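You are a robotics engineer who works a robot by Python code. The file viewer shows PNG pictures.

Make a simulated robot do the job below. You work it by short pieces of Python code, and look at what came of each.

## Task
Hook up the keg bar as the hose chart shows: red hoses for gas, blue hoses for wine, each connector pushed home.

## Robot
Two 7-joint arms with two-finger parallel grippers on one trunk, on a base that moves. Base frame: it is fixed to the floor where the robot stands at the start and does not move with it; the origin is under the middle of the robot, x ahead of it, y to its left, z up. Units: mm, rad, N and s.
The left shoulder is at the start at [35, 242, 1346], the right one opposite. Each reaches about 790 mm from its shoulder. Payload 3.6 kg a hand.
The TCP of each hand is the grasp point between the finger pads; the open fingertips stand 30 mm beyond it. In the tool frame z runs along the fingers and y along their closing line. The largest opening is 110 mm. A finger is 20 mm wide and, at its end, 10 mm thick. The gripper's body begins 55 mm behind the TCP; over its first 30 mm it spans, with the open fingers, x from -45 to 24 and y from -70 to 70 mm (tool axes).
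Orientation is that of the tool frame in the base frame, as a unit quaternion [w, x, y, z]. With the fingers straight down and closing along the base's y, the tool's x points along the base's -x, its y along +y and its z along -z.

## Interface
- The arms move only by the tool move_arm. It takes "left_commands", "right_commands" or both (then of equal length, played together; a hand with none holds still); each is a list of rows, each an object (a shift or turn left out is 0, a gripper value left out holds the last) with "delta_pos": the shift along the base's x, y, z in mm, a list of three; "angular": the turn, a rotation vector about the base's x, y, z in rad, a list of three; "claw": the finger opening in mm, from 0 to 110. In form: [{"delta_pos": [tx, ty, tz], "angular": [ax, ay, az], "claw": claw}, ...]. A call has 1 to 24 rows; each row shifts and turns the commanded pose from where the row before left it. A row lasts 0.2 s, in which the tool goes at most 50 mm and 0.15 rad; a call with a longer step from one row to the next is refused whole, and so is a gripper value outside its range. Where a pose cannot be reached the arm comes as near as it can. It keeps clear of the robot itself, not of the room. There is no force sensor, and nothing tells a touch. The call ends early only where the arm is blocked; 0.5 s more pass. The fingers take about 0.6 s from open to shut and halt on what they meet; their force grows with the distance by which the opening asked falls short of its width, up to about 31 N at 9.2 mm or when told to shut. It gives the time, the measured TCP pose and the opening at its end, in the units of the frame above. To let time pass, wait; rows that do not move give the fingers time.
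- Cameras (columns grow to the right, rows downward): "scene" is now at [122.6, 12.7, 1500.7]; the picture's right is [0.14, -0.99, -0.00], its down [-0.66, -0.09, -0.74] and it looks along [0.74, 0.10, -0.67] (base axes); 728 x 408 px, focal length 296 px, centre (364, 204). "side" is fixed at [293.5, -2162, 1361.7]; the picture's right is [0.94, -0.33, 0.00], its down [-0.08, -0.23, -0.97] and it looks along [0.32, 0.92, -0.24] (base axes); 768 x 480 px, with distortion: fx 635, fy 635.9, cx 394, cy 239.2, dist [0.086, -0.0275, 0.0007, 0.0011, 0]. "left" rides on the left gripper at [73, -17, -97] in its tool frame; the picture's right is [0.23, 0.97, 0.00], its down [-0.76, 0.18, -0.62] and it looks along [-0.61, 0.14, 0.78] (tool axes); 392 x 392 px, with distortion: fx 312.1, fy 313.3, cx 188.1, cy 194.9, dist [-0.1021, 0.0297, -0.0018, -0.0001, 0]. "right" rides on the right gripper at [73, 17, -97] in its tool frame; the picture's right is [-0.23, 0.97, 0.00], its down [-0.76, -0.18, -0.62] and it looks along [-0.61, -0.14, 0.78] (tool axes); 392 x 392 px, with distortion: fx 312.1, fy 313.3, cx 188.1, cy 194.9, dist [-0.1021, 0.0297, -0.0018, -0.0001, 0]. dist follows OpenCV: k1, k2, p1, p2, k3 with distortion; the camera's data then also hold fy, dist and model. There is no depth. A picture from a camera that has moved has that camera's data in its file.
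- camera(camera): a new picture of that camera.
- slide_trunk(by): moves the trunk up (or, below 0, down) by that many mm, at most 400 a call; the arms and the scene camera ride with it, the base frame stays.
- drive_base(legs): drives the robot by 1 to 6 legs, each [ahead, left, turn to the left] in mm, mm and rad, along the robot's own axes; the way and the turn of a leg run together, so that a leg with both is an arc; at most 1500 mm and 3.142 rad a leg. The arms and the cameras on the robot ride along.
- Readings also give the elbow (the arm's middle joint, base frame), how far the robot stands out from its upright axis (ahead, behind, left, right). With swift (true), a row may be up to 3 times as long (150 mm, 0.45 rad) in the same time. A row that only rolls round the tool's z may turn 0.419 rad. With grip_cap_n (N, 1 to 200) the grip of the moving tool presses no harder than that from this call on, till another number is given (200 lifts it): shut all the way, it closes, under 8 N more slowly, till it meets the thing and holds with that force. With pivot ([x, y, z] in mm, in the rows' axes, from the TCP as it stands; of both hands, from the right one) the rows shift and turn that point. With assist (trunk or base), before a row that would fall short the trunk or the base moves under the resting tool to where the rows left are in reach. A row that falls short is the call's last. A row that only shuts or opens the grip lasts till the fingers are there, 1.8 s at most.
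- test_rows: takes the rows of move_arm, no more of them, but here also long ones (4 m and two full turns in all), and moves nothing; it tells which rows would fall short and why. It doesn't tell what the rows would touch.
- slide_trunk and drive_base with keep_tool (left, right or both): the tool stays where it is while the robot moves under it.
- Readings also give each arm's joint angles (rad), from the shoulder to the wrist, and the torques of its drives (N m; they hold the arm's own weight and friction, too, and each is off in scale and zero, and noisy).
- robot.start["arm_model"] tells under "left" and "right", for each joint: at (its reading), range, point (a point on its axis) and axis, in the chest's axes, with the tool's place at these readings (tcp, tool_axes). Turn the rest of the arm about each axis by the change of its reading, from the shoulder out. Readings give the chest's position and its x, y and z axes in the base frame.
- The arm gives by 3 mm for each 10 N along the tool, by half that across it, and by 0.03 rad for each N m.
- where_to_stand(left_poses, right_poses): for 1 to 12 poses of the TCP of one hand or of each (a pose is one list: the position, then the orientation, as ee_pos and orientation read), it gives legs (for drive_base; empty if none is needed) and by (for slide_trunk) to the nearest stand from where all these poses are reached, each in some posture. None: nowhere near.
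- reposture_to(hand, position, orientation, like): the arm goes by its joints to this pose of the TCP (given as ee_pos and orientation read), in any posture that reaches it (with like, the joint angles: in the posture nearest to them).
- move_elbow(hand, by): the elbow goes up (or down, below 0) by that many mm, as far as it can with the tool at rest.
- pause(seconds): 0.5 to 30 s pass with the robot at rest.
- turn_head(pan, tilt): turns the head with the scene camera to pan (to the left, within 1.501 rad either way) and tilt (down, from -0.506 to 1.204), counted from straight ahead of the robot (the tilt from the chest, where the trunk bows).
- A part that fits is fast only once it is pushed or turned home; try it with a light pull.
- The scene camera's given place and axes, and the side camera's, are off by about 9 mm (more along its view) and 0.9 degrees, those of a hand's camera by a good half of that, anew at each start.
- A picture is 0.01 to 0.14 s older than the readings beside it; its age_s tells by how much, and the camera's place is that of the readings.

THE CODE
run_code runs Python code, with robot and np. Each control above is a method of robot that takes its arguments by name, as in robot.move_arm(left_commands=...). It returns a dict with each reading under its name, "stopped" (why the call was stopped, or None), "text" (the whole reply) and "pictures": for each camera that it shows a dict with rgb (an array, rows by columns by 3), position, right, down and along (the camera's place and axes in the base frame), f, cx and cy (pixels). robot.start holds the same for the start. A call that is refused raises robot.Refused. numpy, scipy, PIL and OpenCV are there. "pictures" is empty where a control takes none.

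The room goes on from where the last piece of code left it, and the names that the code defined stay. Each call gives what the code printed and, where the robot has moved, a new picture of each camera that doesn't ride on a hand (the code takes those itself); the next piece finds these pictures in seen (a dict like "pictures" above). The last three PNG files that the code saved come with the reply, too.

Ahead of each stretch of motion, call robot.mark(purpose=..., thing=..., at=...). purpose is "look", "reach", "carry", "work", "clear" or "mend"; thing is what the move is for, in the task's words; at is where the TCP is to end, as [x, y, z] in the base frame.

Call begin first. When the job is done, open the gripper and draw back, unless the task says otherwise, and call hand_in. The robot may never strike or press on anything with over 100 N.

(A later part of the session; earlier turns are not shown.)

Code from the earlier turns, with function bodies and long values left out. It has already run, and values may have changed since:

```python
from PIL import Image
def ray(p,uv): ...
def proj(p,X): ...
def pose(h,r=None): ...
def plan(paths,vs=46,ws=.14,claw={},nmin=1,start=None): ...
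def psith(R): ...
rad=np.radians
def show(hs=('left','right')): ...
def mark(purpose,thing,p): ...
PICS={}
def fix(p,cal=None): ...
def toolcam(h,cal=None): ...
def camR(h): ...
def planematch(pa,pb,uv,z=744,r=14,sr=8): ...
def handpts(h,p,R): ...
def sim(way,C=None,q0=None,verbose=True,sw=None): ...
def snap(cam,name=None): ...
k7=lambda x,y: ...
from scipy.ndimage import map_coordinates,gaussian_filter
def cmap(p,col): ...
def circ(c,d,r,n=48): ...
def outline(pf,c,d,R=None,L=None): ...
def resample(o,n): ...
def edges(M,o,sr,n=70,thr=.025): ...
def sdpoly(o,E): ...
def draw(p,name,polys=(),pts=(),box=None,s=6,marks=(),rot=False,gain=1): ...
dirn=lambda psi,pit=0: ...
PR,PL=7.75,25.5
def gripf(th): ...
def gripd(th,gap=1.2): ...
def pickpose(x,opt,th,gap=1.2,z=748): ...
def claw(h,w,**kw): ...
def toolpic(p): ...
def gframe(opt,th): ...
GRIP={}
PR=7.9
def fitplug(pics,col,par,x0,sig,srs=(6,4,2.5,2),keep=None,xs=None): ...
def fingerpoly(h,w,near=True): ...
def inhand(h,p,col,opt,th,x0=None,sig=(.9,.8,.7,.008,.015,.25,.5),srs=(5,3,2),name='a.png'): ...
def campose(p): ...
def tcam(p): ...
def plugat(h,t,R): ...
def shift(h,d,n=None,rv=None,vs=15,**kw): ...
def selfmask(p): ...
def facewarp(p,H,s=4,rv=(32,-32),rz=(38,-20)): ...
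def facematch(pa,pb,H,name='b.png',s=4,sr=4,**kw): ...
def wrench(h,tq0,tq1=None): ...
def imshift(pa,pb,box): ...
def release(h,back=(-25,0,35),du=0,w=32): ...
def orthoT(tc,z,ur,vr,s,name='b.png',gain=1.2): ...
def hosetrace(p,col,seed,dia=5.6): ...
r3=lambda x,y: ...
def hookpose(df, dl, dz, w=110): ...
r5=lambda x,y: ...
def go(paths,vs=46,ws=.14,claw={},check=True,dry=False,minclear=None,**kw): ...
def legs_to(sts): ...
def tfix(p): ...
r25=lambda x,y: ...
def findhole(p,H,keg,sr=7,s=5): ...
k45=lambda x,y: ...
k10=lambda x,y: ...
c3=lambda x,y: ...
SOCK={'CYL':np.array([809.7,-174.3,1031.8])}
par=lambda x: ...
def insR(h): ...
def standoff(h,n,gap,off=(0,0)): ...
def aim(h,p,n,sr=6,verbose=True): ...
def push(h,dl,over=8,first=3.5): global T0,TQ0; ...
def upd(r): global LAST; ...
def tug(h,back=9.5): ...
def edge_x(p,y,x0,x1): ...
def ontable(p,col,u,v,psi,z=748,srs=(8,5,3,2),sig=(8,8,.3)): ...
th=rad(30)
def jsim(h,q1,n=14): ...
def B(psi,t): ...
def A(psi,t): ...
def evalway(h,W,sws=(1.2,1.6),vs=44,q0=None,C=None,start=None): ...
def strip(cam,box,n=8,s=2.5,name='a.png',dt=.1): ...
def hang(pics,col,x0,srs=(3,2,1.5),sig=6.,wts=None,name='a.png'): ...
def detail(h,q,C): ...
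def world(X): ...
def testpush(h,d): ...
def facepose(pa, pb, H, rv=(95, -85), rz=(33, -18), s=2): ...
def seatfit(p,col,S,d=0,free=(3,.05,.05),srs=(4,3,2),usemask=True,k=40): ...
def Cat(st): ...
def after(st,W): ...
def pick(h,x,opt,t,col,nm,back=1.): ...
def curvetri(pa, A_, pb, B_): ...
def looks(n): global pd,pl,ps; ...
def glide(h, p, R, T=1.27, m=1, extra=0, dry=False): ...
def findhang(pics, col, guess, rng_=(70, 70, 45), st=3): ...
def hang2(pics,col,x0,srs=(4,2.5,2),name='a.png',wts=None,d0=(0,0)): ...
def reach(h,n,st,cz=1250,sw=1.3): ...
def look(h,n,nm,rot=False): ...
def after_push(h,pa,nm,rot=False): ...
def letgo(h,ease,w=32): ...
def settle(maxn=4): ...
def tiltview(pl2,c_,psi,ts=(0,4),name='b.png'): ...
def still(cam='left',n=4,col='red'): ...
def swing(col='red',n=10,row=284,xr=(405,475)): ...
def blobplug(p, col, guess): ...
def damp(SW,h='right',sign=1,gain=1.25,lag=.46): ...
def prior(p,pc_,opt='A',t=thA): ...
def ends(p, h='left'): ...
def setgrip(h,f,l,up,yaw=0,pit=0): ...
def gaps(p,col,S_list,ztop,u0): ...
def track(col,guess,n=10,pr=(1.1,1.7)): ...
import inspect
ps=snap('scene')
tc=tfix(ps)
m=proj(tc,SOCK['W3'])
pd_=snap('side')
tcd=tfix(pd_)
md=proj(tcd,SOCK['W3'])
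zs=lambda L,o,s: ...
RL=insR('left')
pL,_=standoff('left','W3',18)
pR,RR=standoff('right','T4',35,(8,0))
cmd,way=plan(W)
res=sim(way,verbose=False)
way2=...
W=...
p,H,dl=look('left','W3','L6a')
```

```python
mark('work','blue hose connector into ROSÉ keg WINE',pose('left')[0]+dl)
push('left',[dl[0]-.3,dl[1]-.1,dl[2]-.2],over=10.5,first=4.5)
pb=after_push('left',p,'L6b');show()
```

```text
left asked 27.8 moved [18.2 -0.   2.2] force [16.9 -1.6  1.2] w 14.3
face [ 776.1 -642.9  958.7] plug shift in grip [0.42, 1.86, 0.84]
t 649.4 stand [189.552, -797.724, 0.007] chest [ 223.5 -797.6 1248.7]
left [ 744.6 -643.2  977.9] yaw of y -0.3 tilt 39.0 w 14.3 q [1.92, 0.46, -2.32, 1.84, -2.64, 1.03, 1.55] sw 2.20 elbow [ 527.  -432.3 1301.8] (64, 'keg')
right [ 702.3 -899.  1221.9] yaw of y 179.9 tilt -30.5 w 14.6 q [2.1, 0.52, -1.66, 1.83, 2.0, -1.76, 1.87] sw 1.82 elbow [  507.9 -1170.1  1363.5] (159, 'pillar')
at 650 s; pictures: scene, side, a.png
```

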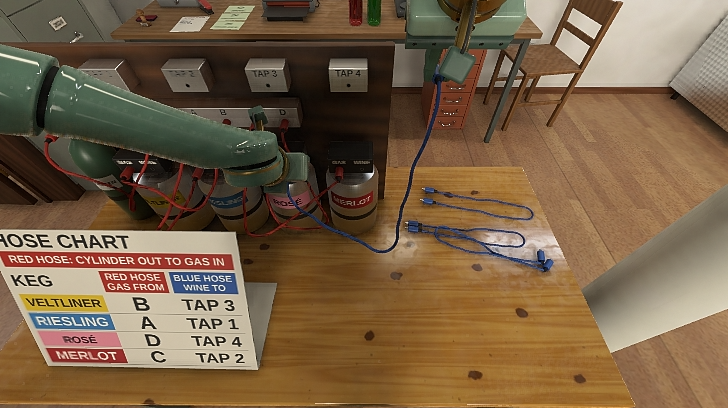

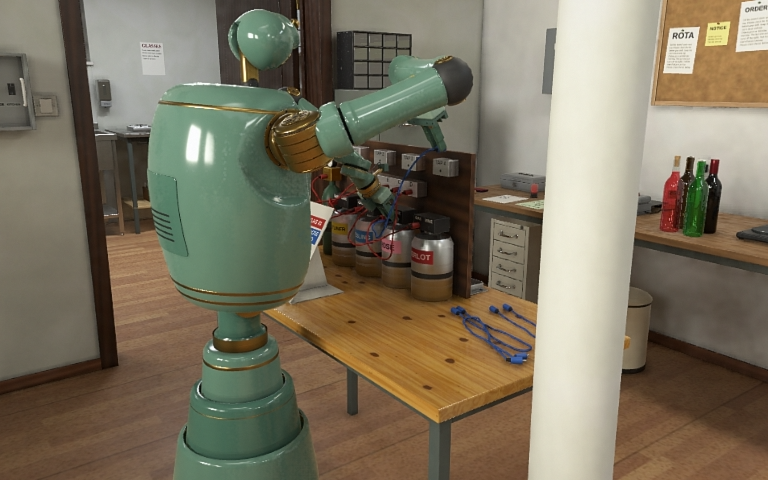

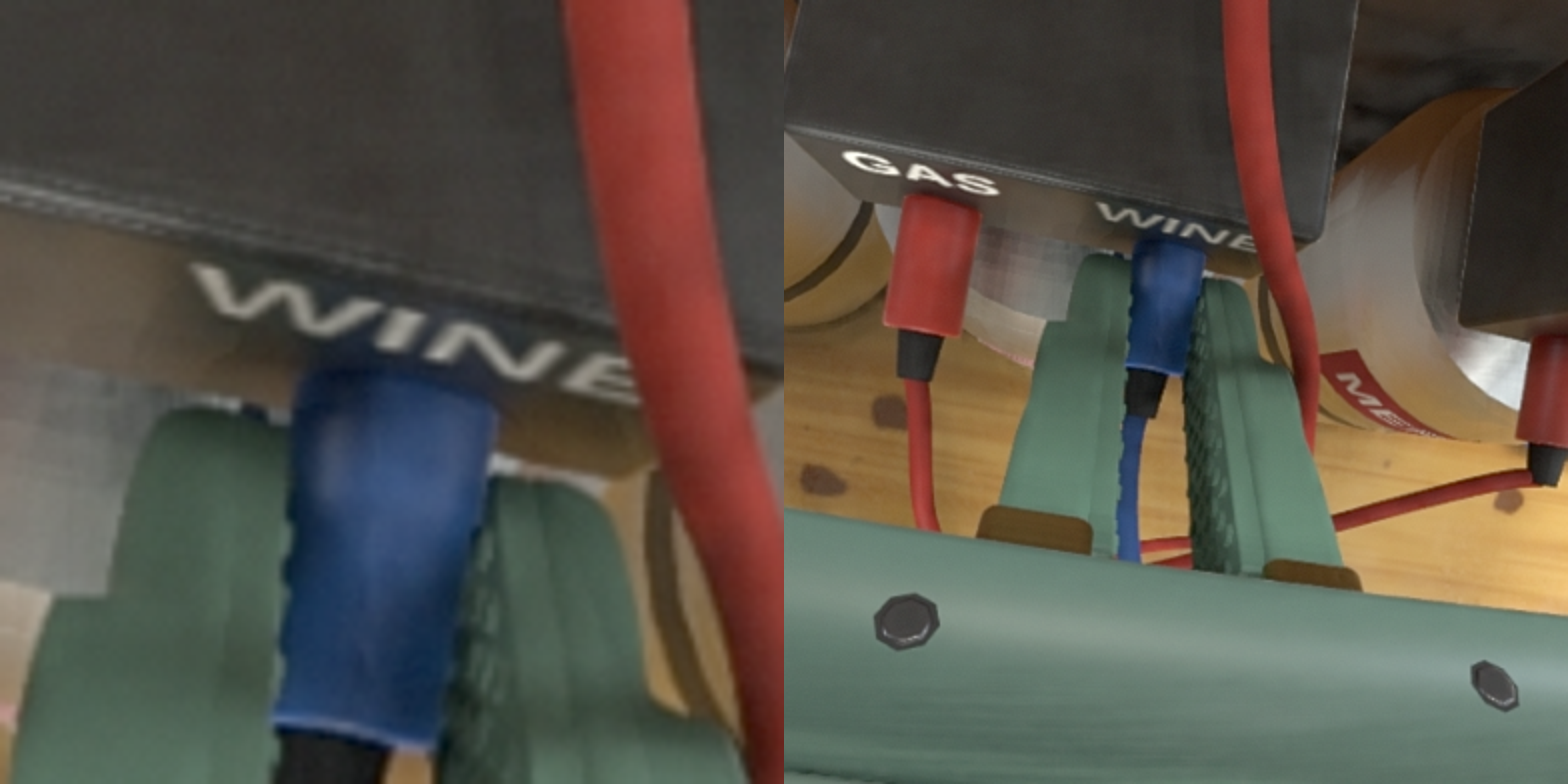

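```python
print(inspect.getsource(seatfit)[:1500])
mark('clear','blue hose connector in ROSÉ keg WINE',pose('left')[0]+[-100,60,140])
letgo('left',9.5,w=29)
p=snap('left','L6c');draw(p,'a.png',box=(30,50,290,260),s=4,gain=1.3)
p0=pose('left')[0];RL0=A(0,40)
W={'left':[(p0+[-28,3,36],RL0),(p0+[-70,25,95],RL0),((645,-560,1130),RL0)],
   'right':[((710,-870,1205),RR),((740,-790,1155),RR),(pR,RR)]}
go(W,dry=True)
```

```text
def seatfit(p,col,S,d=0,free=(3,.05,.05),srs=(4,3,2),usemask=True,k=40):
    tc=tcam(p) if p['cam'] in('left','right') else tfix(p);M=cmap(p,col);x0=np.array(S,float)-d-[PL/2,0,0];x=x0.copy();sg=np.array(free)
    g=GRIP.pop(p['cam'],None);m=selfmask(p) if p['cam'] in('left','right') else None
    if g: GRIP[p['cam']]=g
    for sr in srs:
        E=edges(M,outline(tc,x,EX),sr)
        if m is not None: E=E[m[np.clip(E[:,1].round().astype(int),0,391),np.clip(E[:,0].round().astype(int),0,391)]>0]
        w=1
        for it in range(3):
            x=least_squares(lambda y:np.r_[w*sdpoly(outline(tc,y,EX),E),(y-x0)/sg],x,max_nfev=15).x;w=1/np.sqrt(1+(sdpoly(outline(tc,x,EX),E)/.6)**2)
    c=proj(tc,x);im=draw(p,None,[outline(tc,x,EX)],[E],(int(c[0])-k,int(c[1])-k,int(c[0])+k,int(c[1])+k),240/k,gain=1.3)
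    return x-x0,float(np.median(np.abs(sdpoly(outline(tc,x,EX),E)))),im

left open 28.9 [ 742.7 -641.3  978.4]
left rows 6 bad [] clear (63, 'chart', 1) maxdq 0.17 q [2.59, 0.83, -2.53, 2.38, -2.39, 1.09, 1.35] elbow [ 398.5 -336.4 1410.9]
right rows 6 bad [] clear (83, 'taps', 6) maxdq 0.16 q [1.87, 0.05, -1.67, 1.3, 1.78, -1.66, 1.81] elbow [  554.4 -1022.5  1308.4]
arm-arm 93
at 651 s; pictures: scene, side, a.png
```

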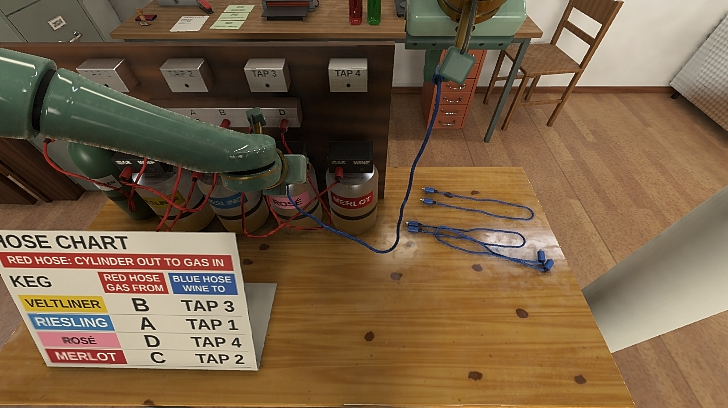

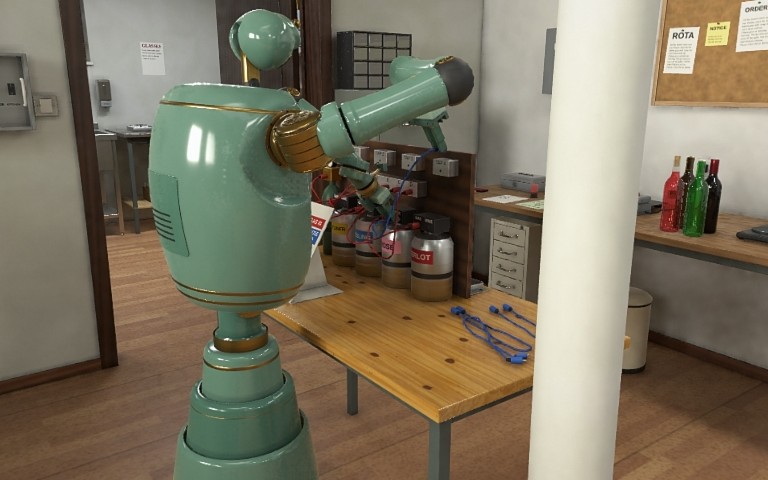

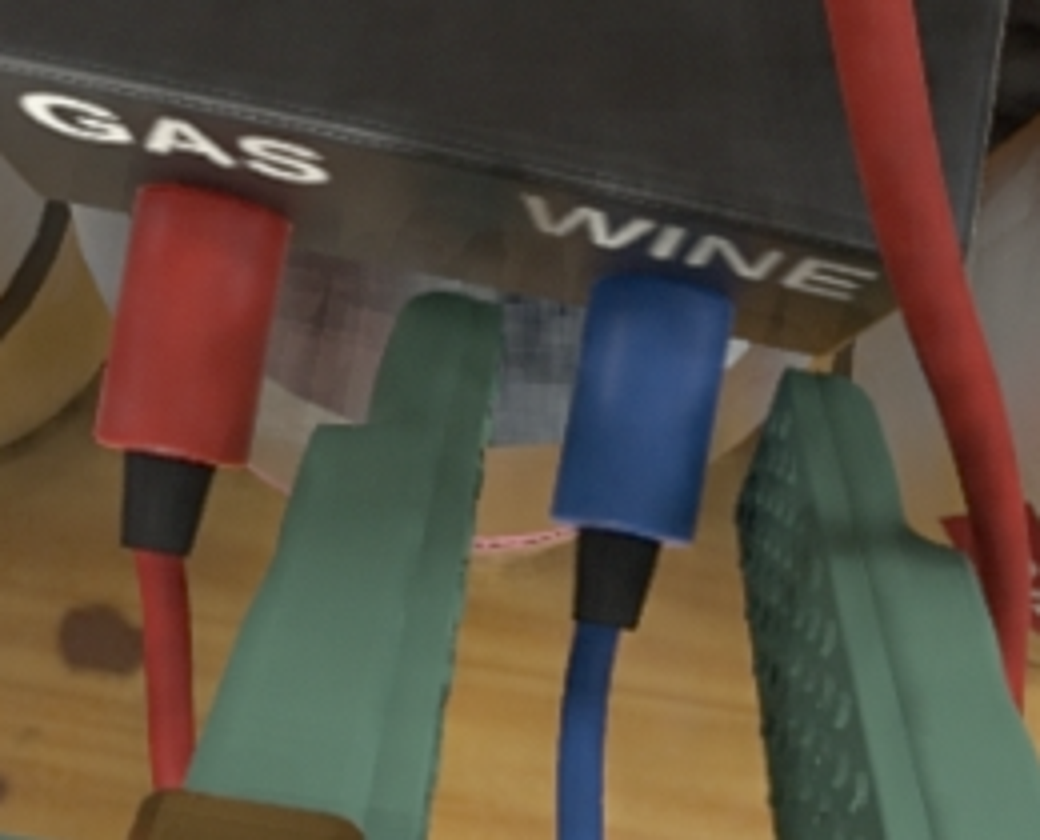

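```python
r1=seatfit(p,'red',SOCK['G3'],free=(3,1.5,.05));r2=seatfit(p,'blue',SOCK['W3'],free=(3,1.5,.05));print(r1[:2],r2[:2])
Image.fromarray(np.hstack([r1[2],r2[2]])).save('a.png')
for end,Re in [((660,-600,1080),RL0),((670,-580,1090),A(-15,45)),((670,-590,1075),A(0,55)),((690,-580,1085),A(0,35))]:
    W={'left':[(p0+[-28,3,36],RL0),(end,Re)],'right':[((710,-870,1205),RR),((740,-790,1155),RR),(pR,RR)]}
    print(end);go(W,dry=True,vs=35)
```

```text
(array([ 0. , -0.7, -0. ]), 0.6952523494671561) (array([ 0.9, -0.9, -0. ]), 0.6463166460288485)
(660, -600, 1080)
left rows 6 bad [] clear (62, 'chart', 3) maxdq 0.09 q [2.32, 0.69, -2.41, 2.31, -2.59, 1.17, 1.52] elbow [ 458.7 -370.4 1383.1]
right rows 6 bad [] clear (83, 'taps', 6) maxdq 0.16 q [1.87, 0.05, -1.67, 1.3, 1.78, -1.66, 1.81] elbow [  554.4 -1022.5  1308.4]
arm-arm 68
(670, -580, 1090)
left rows 6 bad [] clear (63, 'chart', 2) maxdq 0.13 q [2.41, 0.86, -2.55, 2.31, -2.66, 0.86, 1.37] elbow [ 420.5 -329.7 1376. ]
right rows 6 bad [] clear (83, 'taps', 6) maxdq 0.16 q [1.87, 0.05, -1.67, 1.3, 1.78, -1.66, 1.81] elbow [  554.4 -1022.5  1308.4]
arm-arm 97
(670, -590, 1075)
left rows 6 bad [4, 5, 6] clear (58, 'chart', 3) maxdq 0.23 q [2.39, 0.59, -2.55, 2.33, -2.84, 1.19, 1.77] elbow [ 462.5 -393.8 1405.2]
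right rows 6 bad [] clear (83, 'taps', 6) maxdq 0.16 q [1.87, 0.05, -1.67, 1.3, 1.78, -1.66, 1.81] elbow [  554.4 -1022.5  1308.4]
arm-arm 68
left hand would fall short: row 4, 5, 6 (row 4: joint 3, 5 at its end (1 is at the shoulder); short by 6.0 mm and 0.017 rad; another posture of the arm reaches the last pose; with assist the robot looks for a place from which the rows are in reach)
Traceback (most recent call last):
  File "code191", line 5, in <module>
    print(end);go(W,dry=True,vs=35)
               ~~^^^^^^^^^^^^^^^^^^
  File "code50", line 8, in go
    if 'every row is in reach' not in tx or 'short' in tx: print(tx);raise RuntimeError('not in reach')
                                                                     ^^^^^^^^^^^^^^^^^^^^^^^^^^^^^^^^^^
RuntimeError: not in reach
at 651 s; pictures: scene, side, a.png
```

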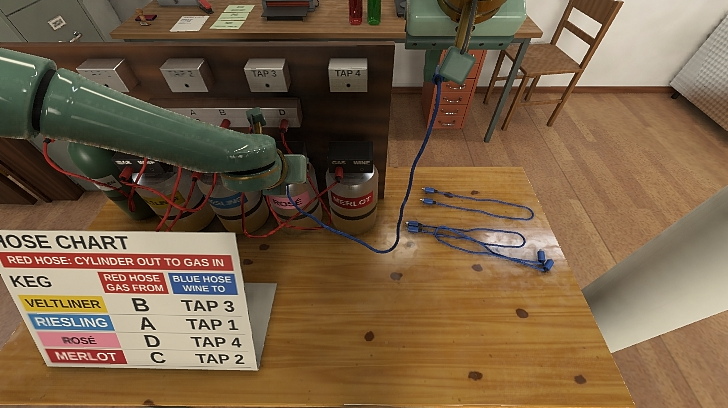

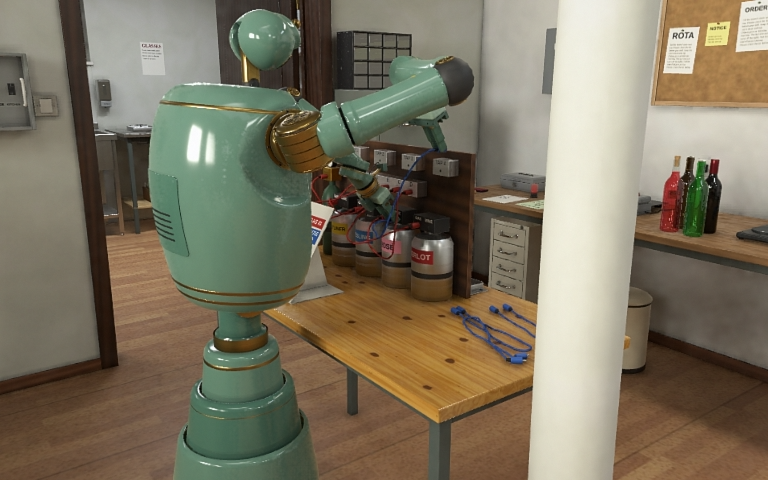

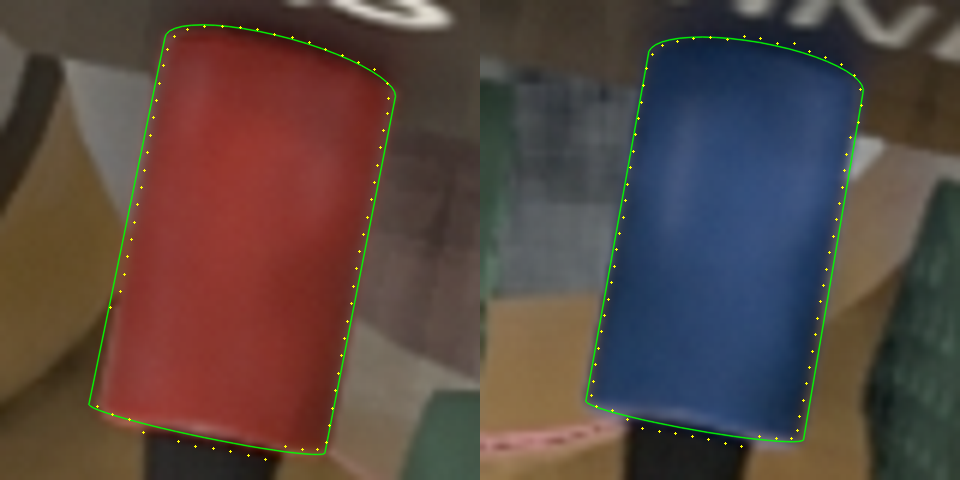

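```python
tc=tcam(p)
g=p['rgb'].astype(float).mean(2)
# bright bevel line of the top front edge
pts=[]
for x in range(34,235,6):
    y0=50+62/4+(x-30)*(250-62)/965;ys=np.arange(y0-4,y0+4,.1);v=map_coordinates(gaussian_filter(g,(.6,1.)),[ys,np.full(len(ys),x)],order=3);pts.append((x,ys[v.argmax()]))
def onz(tc,uv,z):
    o,v=ray(tc,uv);return o+v*(z-o[2])/v[2]
P_=np.array([onz(tc,m,982) for m in pts]);k=np.polyfit(P_[:,1],P_[:,0],1);print(P_[[0,-1]],k,np.std(P_[:,0]-np.polyval(k,P_[:,1])),'du over 48 mm (G minus W)',k[0]*48)
draw(p,'a.png',pts=[pts],box=(0,40,290,200),s=4,gain=1.3)
```

```text
[[ 777.  -581.3  982. ]
 [ 777.8 -651.8  982. ]] [ -0.  770.7] 0.2544948584911442 du over 48 mm (G minus W) -0.5316076465928101
at 651 s; pictures: a.png
```

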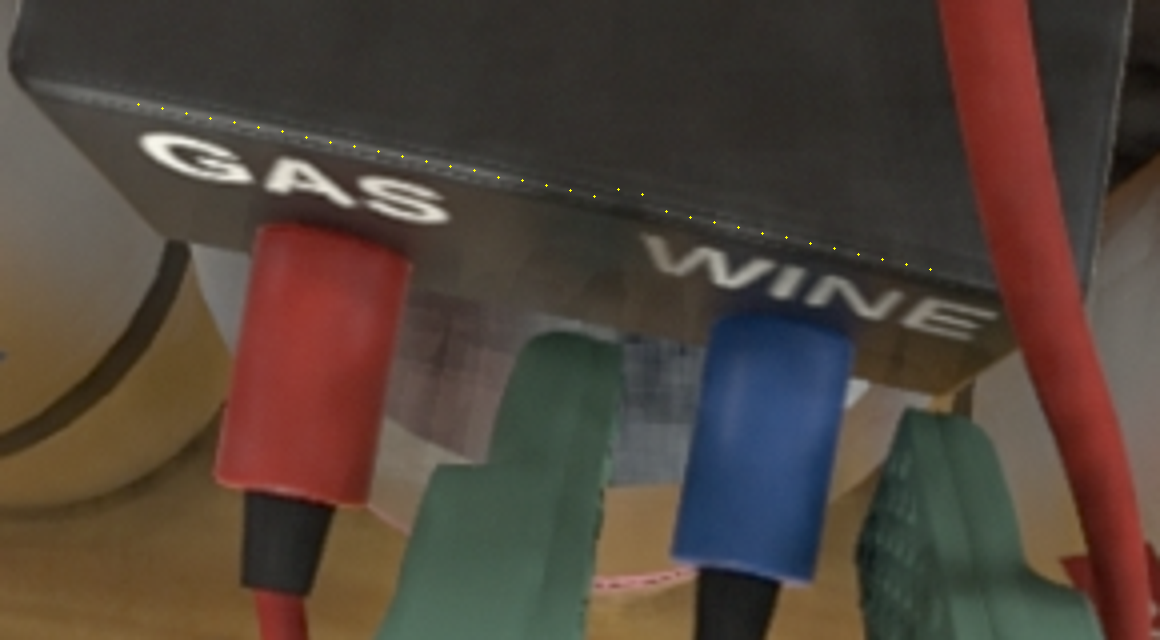

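```python
W={'left':[(p0+[-28,3,36],RL0),((670,-580,1090),A(-15,42))],'right':[((710,-870,1205),RR),((740,-790,1155),RR),(pR,RR)]}
mark('carry','blue hose connector to TAP 4',pR)
go(W,vs=35)
pa=snap('right','R6a');H,dl,m,sc=aim('right',pa,'T4');draw(pa,'a.png',marks=[m],s=2.5,gain=1.3,rot=True);show()
```

```text
left rows 6 bad [] clear (63, 'chart', 2) maxdq 0.13 q [2.43, 0.83, -2.55, 2.29, -2.53, 0.83, 1.31] elbow [ 421.9 -334.7 1382.7]
right rows 6 bad [] clear (83, 'taps', 6) maxdq 0.16 q [1.87, 0.05, -1.67, 1.3, 1.78, -1.66, 1.81] elbow [  554.4 -1022.5  1308.4]
arm-arm 95
left at [ 670.4 -582.4 1089.7] err [ 0.4 -2.4 -0.3] rot err [ 0.1  0.1 -0. ] w 28.9
right at [ 767.9 -760.3 1143.1] err [-1.6 -0.8  1.5] rot err [0.3 0.2 0.2] w 14.6
T4 hole [ 835.2 -767.5 1115.6] map [ 835.  -767.8 1115.2] score 0.99 plug face [ 797.  -760.  1116.6] dir [1.0, 0.003, -0.003] delta [38.2 -7.5 -1. ]
t 653.0 stand [189.742, -797.785, 0.007] chest [ 227.1 -797.4 1244.2]
left [ 670.4 -582.4 1089.7] yaw of y -15.0 tilt 41.8 w 28.9 q [2.16, 1.0, -2.18, 2.29, -2.53, 1.08, 1.0] sw 1.88 elbow [ 419.5 -306.6 1314.8] (99, 'chart')
right [ 767.9 -760.3 1143.1] yaw of y 179.8 tilt -30.1 w 14.6 q [1.9, 0.05, -1.69, 1.32, 1.81, -1.64, 1.81] sw 1.85 elbow [  554.2 -1027.2  1312.4] (85, 'taps')
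at 653 s; pictures: scene, side, a.png
```

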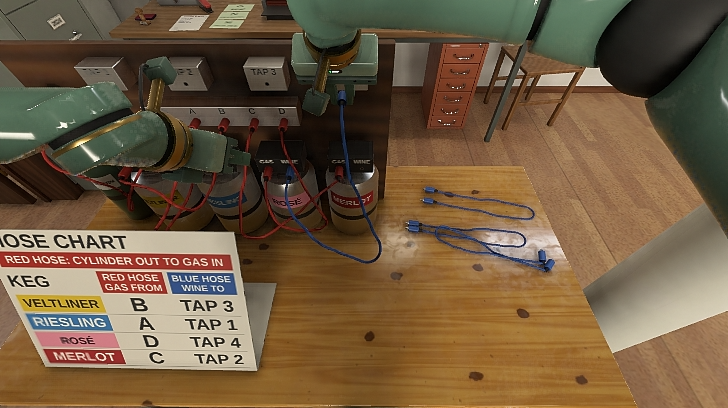

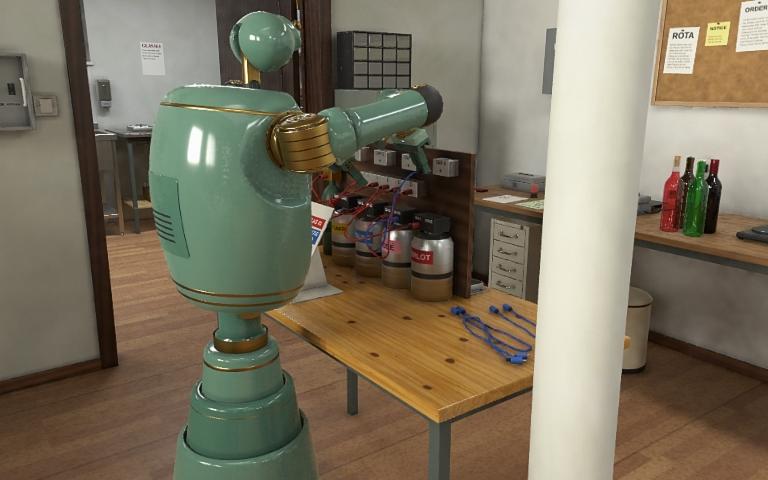

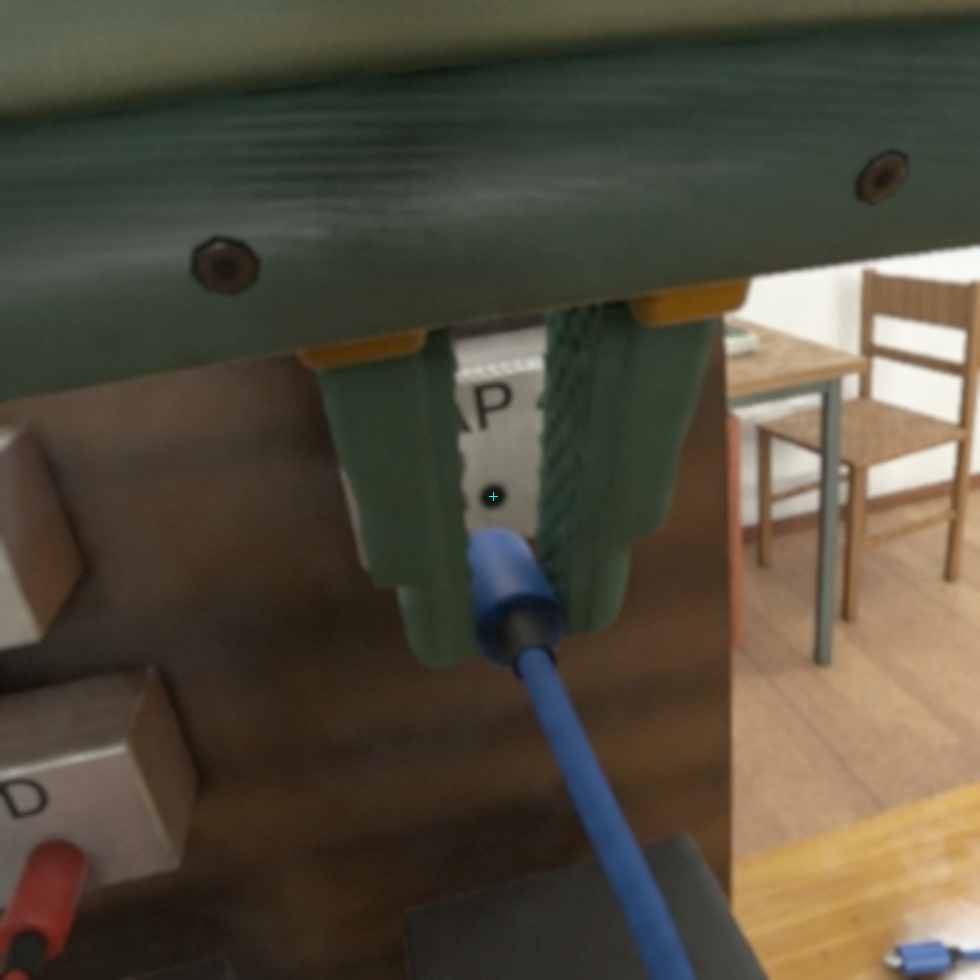

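```python
g0=dict(GRIP['right']);print(g0['x'])
inhand('right',pa,'blue','B',th,x0=[17.9,0,-26.1],name='c.png')
H,dl,m,sc=aim('right',pa,'T4')
```

```text
[ 17.6  -0.1 -26.5   0.   -0.    7.8  25.6]
right in hand f,l,up [ 17.7  -0.5 -26.2] prior [ 17.9   0.  -26.1] yaw,pitch [-0.2  0. ] R,L [ 8.  25.4] res 0.42 34
T4 hole [ 835.2 -767.5 1115.6] map [ 835.  -767.8 1115.2] score 0.99 plug face [ 797.2 -760.6 1117. ] dir [1.0, -0.008, 0.003] delta [38.1 -6.9 -1.4]
at 653 s; pictures: c.png
```

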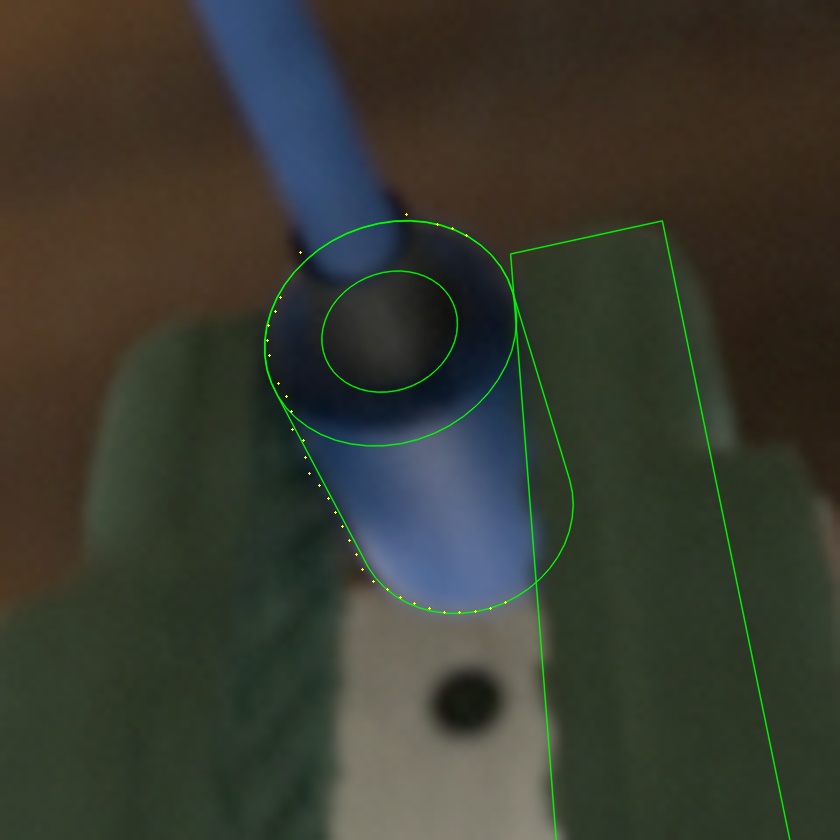

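```python
print(list(PICS.keys())[-25:])
q=toolpic(pa);tcq=fix(q);G=gframe('B',th);ims=[]
for f_,l_,u_,yw,pt in [(17.7,-.3,-26.2,0,0),(17.7,-.3,-26.6,0,rad(2)),(16.7,-.3,-26.4,0,rad(1))]:
    c=G@np.array([f_,l_,u_]);d=G@dirn(yw,pt);m=proj(tcq,c)
    ims.append(draw(q,None,[proj(tcq,circ(c-d*PL/2,d,PR)),proj(tcq,circ(c+d*PL/2,d,PR)),proj(tcq,circ(c-d*(PL/2+10),d,3.4))],box=(m[0]-32,m[1]-48,m[0]+32,m[1]+40),s=8,gain=1.7))
Image.fromarray(np.hstack(ims)).save('a.png')
```

```text
['S33', 'D33', 'L61', 'L62', 'L63', 'L64', 'L65', 'S34', 'L66', 'L67', 'R43', 'R44', 'R45', 'S35', 'S36', 'R46', 'R47', 'S68', 'L68', 'D68', 'L6g', 'L6a', 'L6b', 'L6c', 'R6a']
at 653 s; pictures: a.png
```

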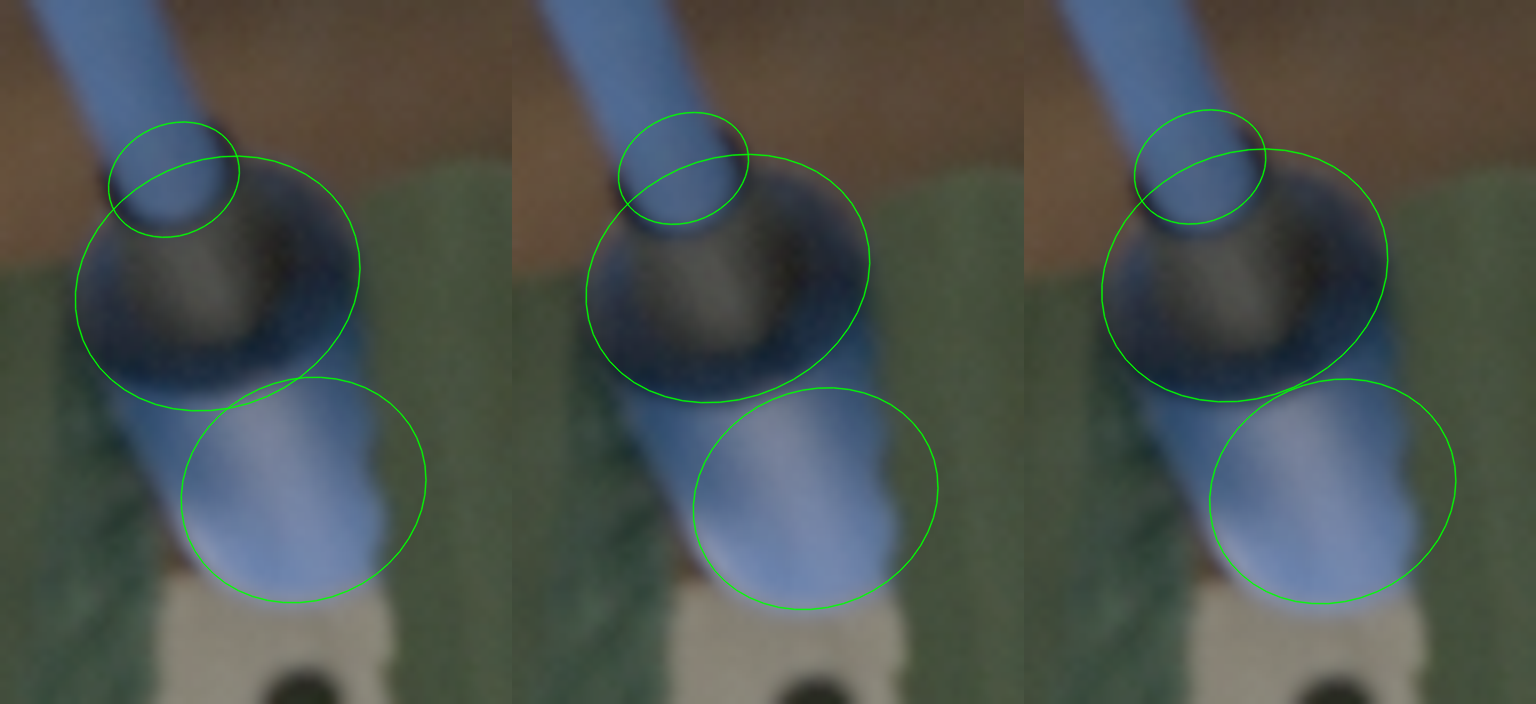

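```python
setgrip('right',17.7,-.3,-26.3,0,rad(1))
H,dl,m,sc=aim('right',pa,'T4')
mark('work','blue hose connector into TAP 4',pose('right')[0]+dl)
shift('right',dl-[15,0,0],n=2)
pb=snap('right','R6b');dd,cc=facematch(pa,pb,H);f,d=plugat('right',*campose(pb));print('match',dd,cc,'face',f,'delta',H+dd-f);testpush('right',25)
draw(pb,'a.png',marks=[proj(tcam(pb),H+dd)],s=2.5,gain=1.3,rot=True);
```

```text
T4 hole [ 835.2 -767.5 1115.6] map [ 835.  -767.8 1115.2] score 0.99 plug face [ 797.2 -760.3 1117.1] dir [1.0, -0.005, 0.02] delta [38.1 -7.2 -1.5]
right asked [23.1 -7.2 -1.5] moved [23.  -7.4 -2.6] at [ 790.9 -767.8 1140.5] w 14.6
match [ 0.  -0.9  0.1] 0.9433985022208871 face [ 821.4 -768.2 1114.4] delta [13.8 -0.2  1.3]
every row is in reach
at 654 s; pictures: scene, side, b.png, a.png
```

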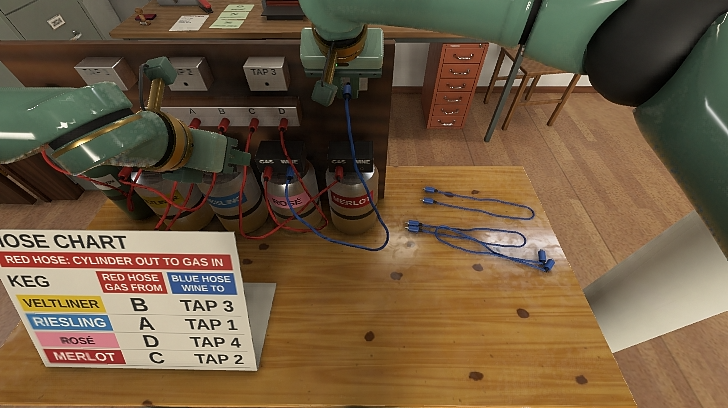

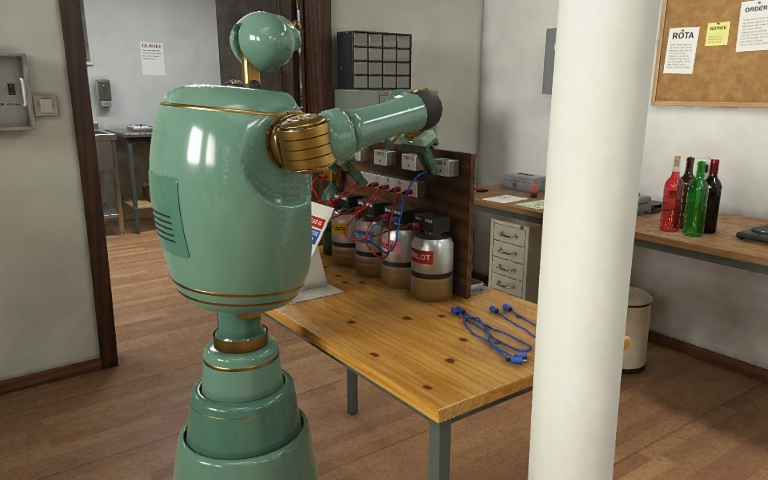

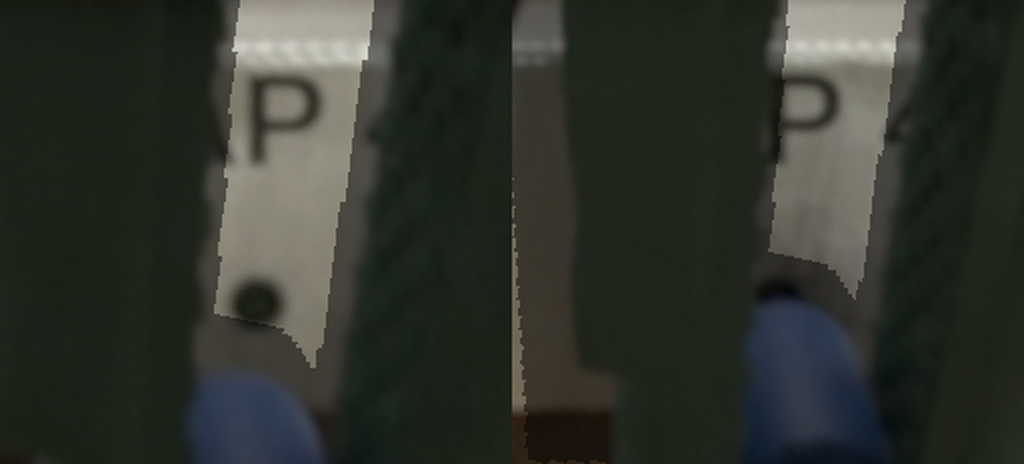

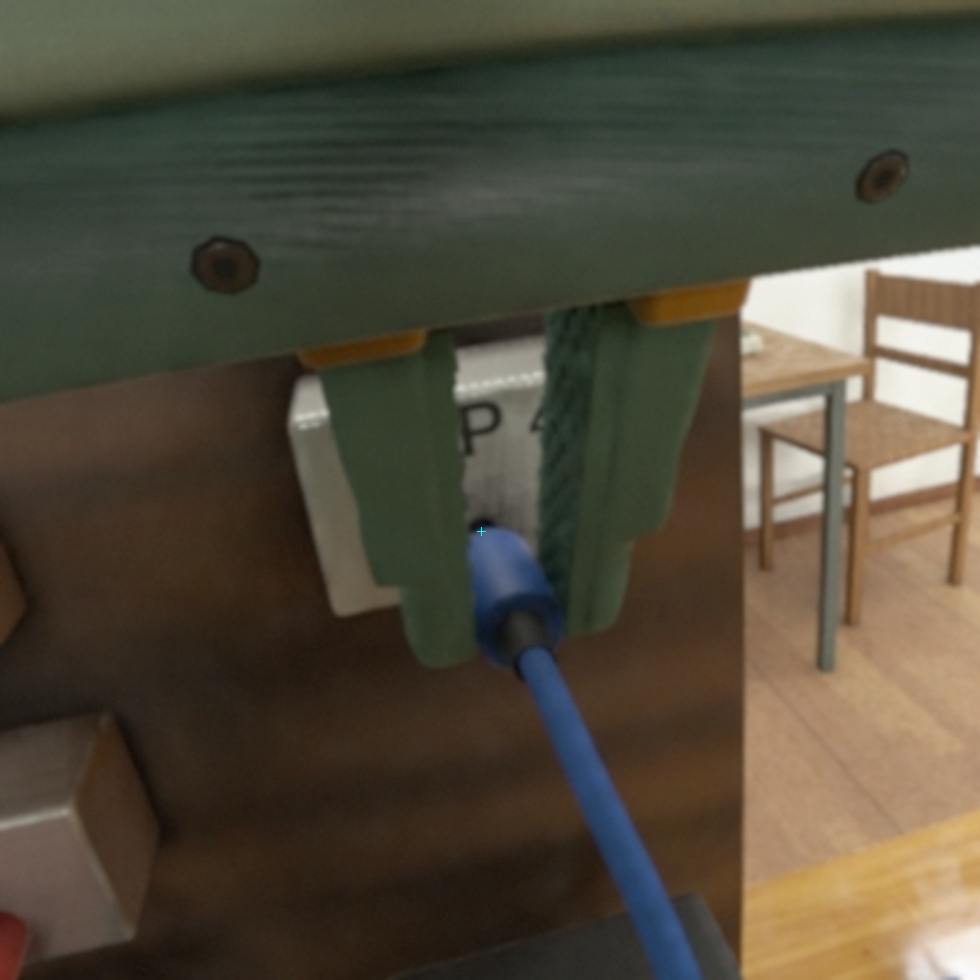

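```python
dl=H+dd-f
push('right',[dl[0]+.3,dl[1],dl[2]-.2],over=9.5,first=2.5)
pc_=after_push('right',pb,'R6c',rot=True);show()
```

```text
right asked 23.6 moved [14.7  0.1  2.3] force [20.5  4.8  3.8] w 14.6
face [ 835.4 -768.1 1116. ] plug shift in grip [-0.21, -1.63, 0.8]
t 655.9 stand [189.426, -797.789, 0.007] chest [ 224.1 -797.8 1245.3]
left [ 666.3 -582.3 1091. ] yaw of y -15.0 tilt 42.4 w 28.9 q [2.16, 1.0, -2.18, 2.29, -2.53, 1.08, 1.0] sw 1.88 elbow [ 418.1 -302.9 1316.2] (100, 'chart')
right [ 805.7 -767.6 1142.8] yaw of y 179.6 tilt -28.8 w 14.6 q [1.85, -0.01, -1.65, 1.06, 1.8, -1.62, 1.61] sw 1.78 elbow [  555.4 -1005.5  1296.5] (61, 'taps')
at 656 s; pictures: scene, side, a.png
```

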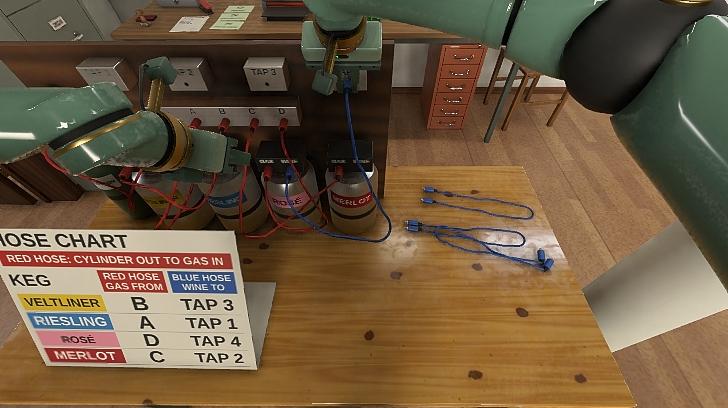

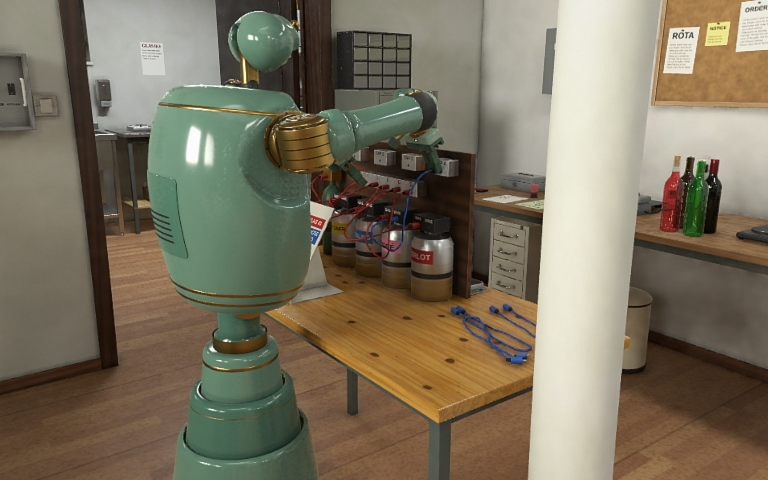

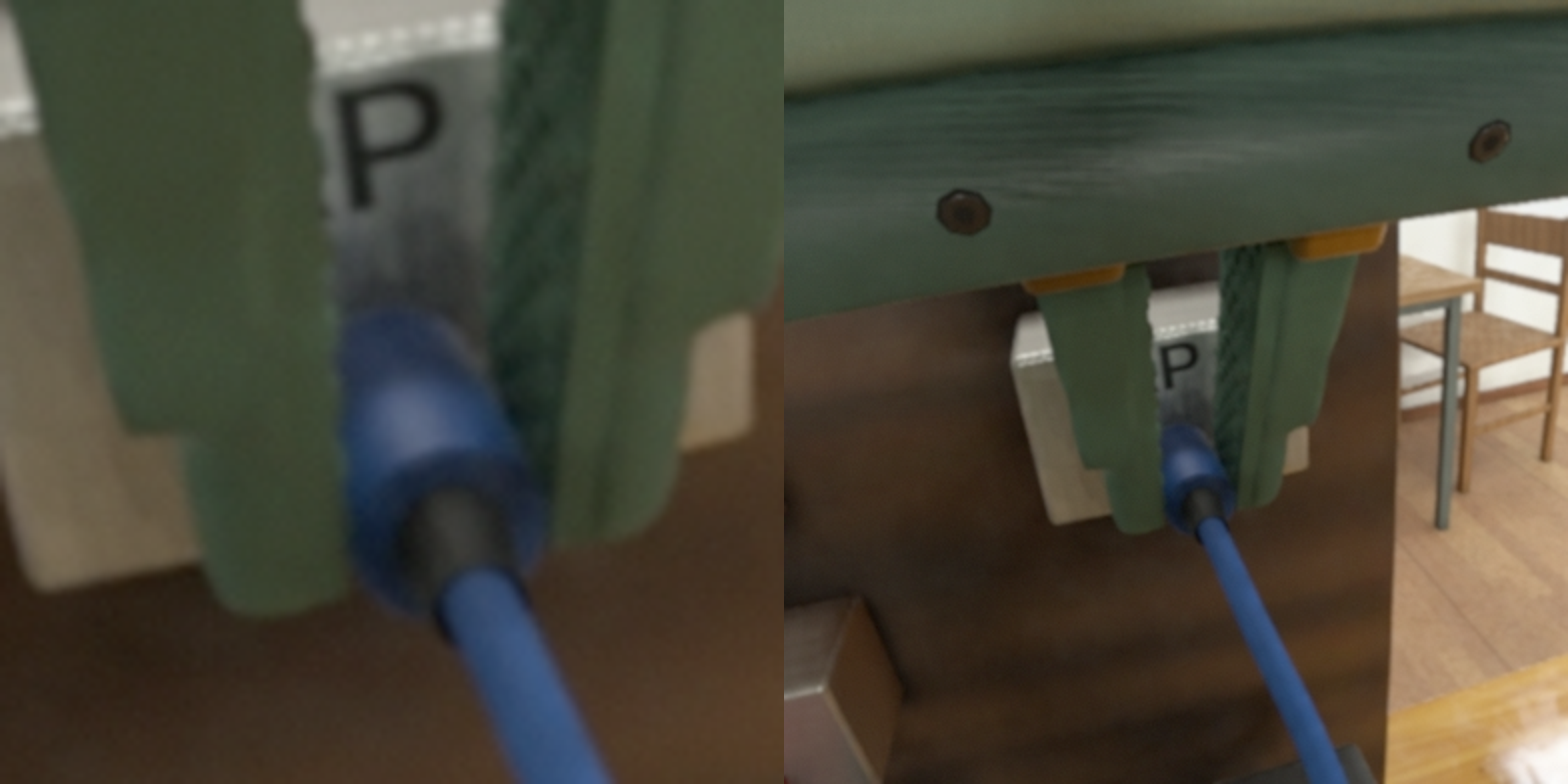

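```python
mark('clear','blue hose connector in TAP 4',pose('right')[0]+[-60,-20,50])
letgo('right',8.5,w=32)
pr=snap('right','R6d');ps=snap('scene','S7');pd=snap('side','D7')
draw(ps,'a.png',box=(395,170,575,290),s=8,gain=1.1);draw(pd,'b.png',box=(440,290,545,380),s=11,gain=1.1);
r=seatfit(pr,'blue',SOCK['T4'],free=(3,1,1));print(r[:2]);Image.fromarray(r[2][::-1,::-1]).save('c.png')
```

```text
right open 31.3 [ 805.6 -767.1 1142. ]
(array([ 1.7, -0.3, -0.2]), 0.2584259018503785)
at 657 s; pictures: scene, side, a.png, b.png, c.png
```

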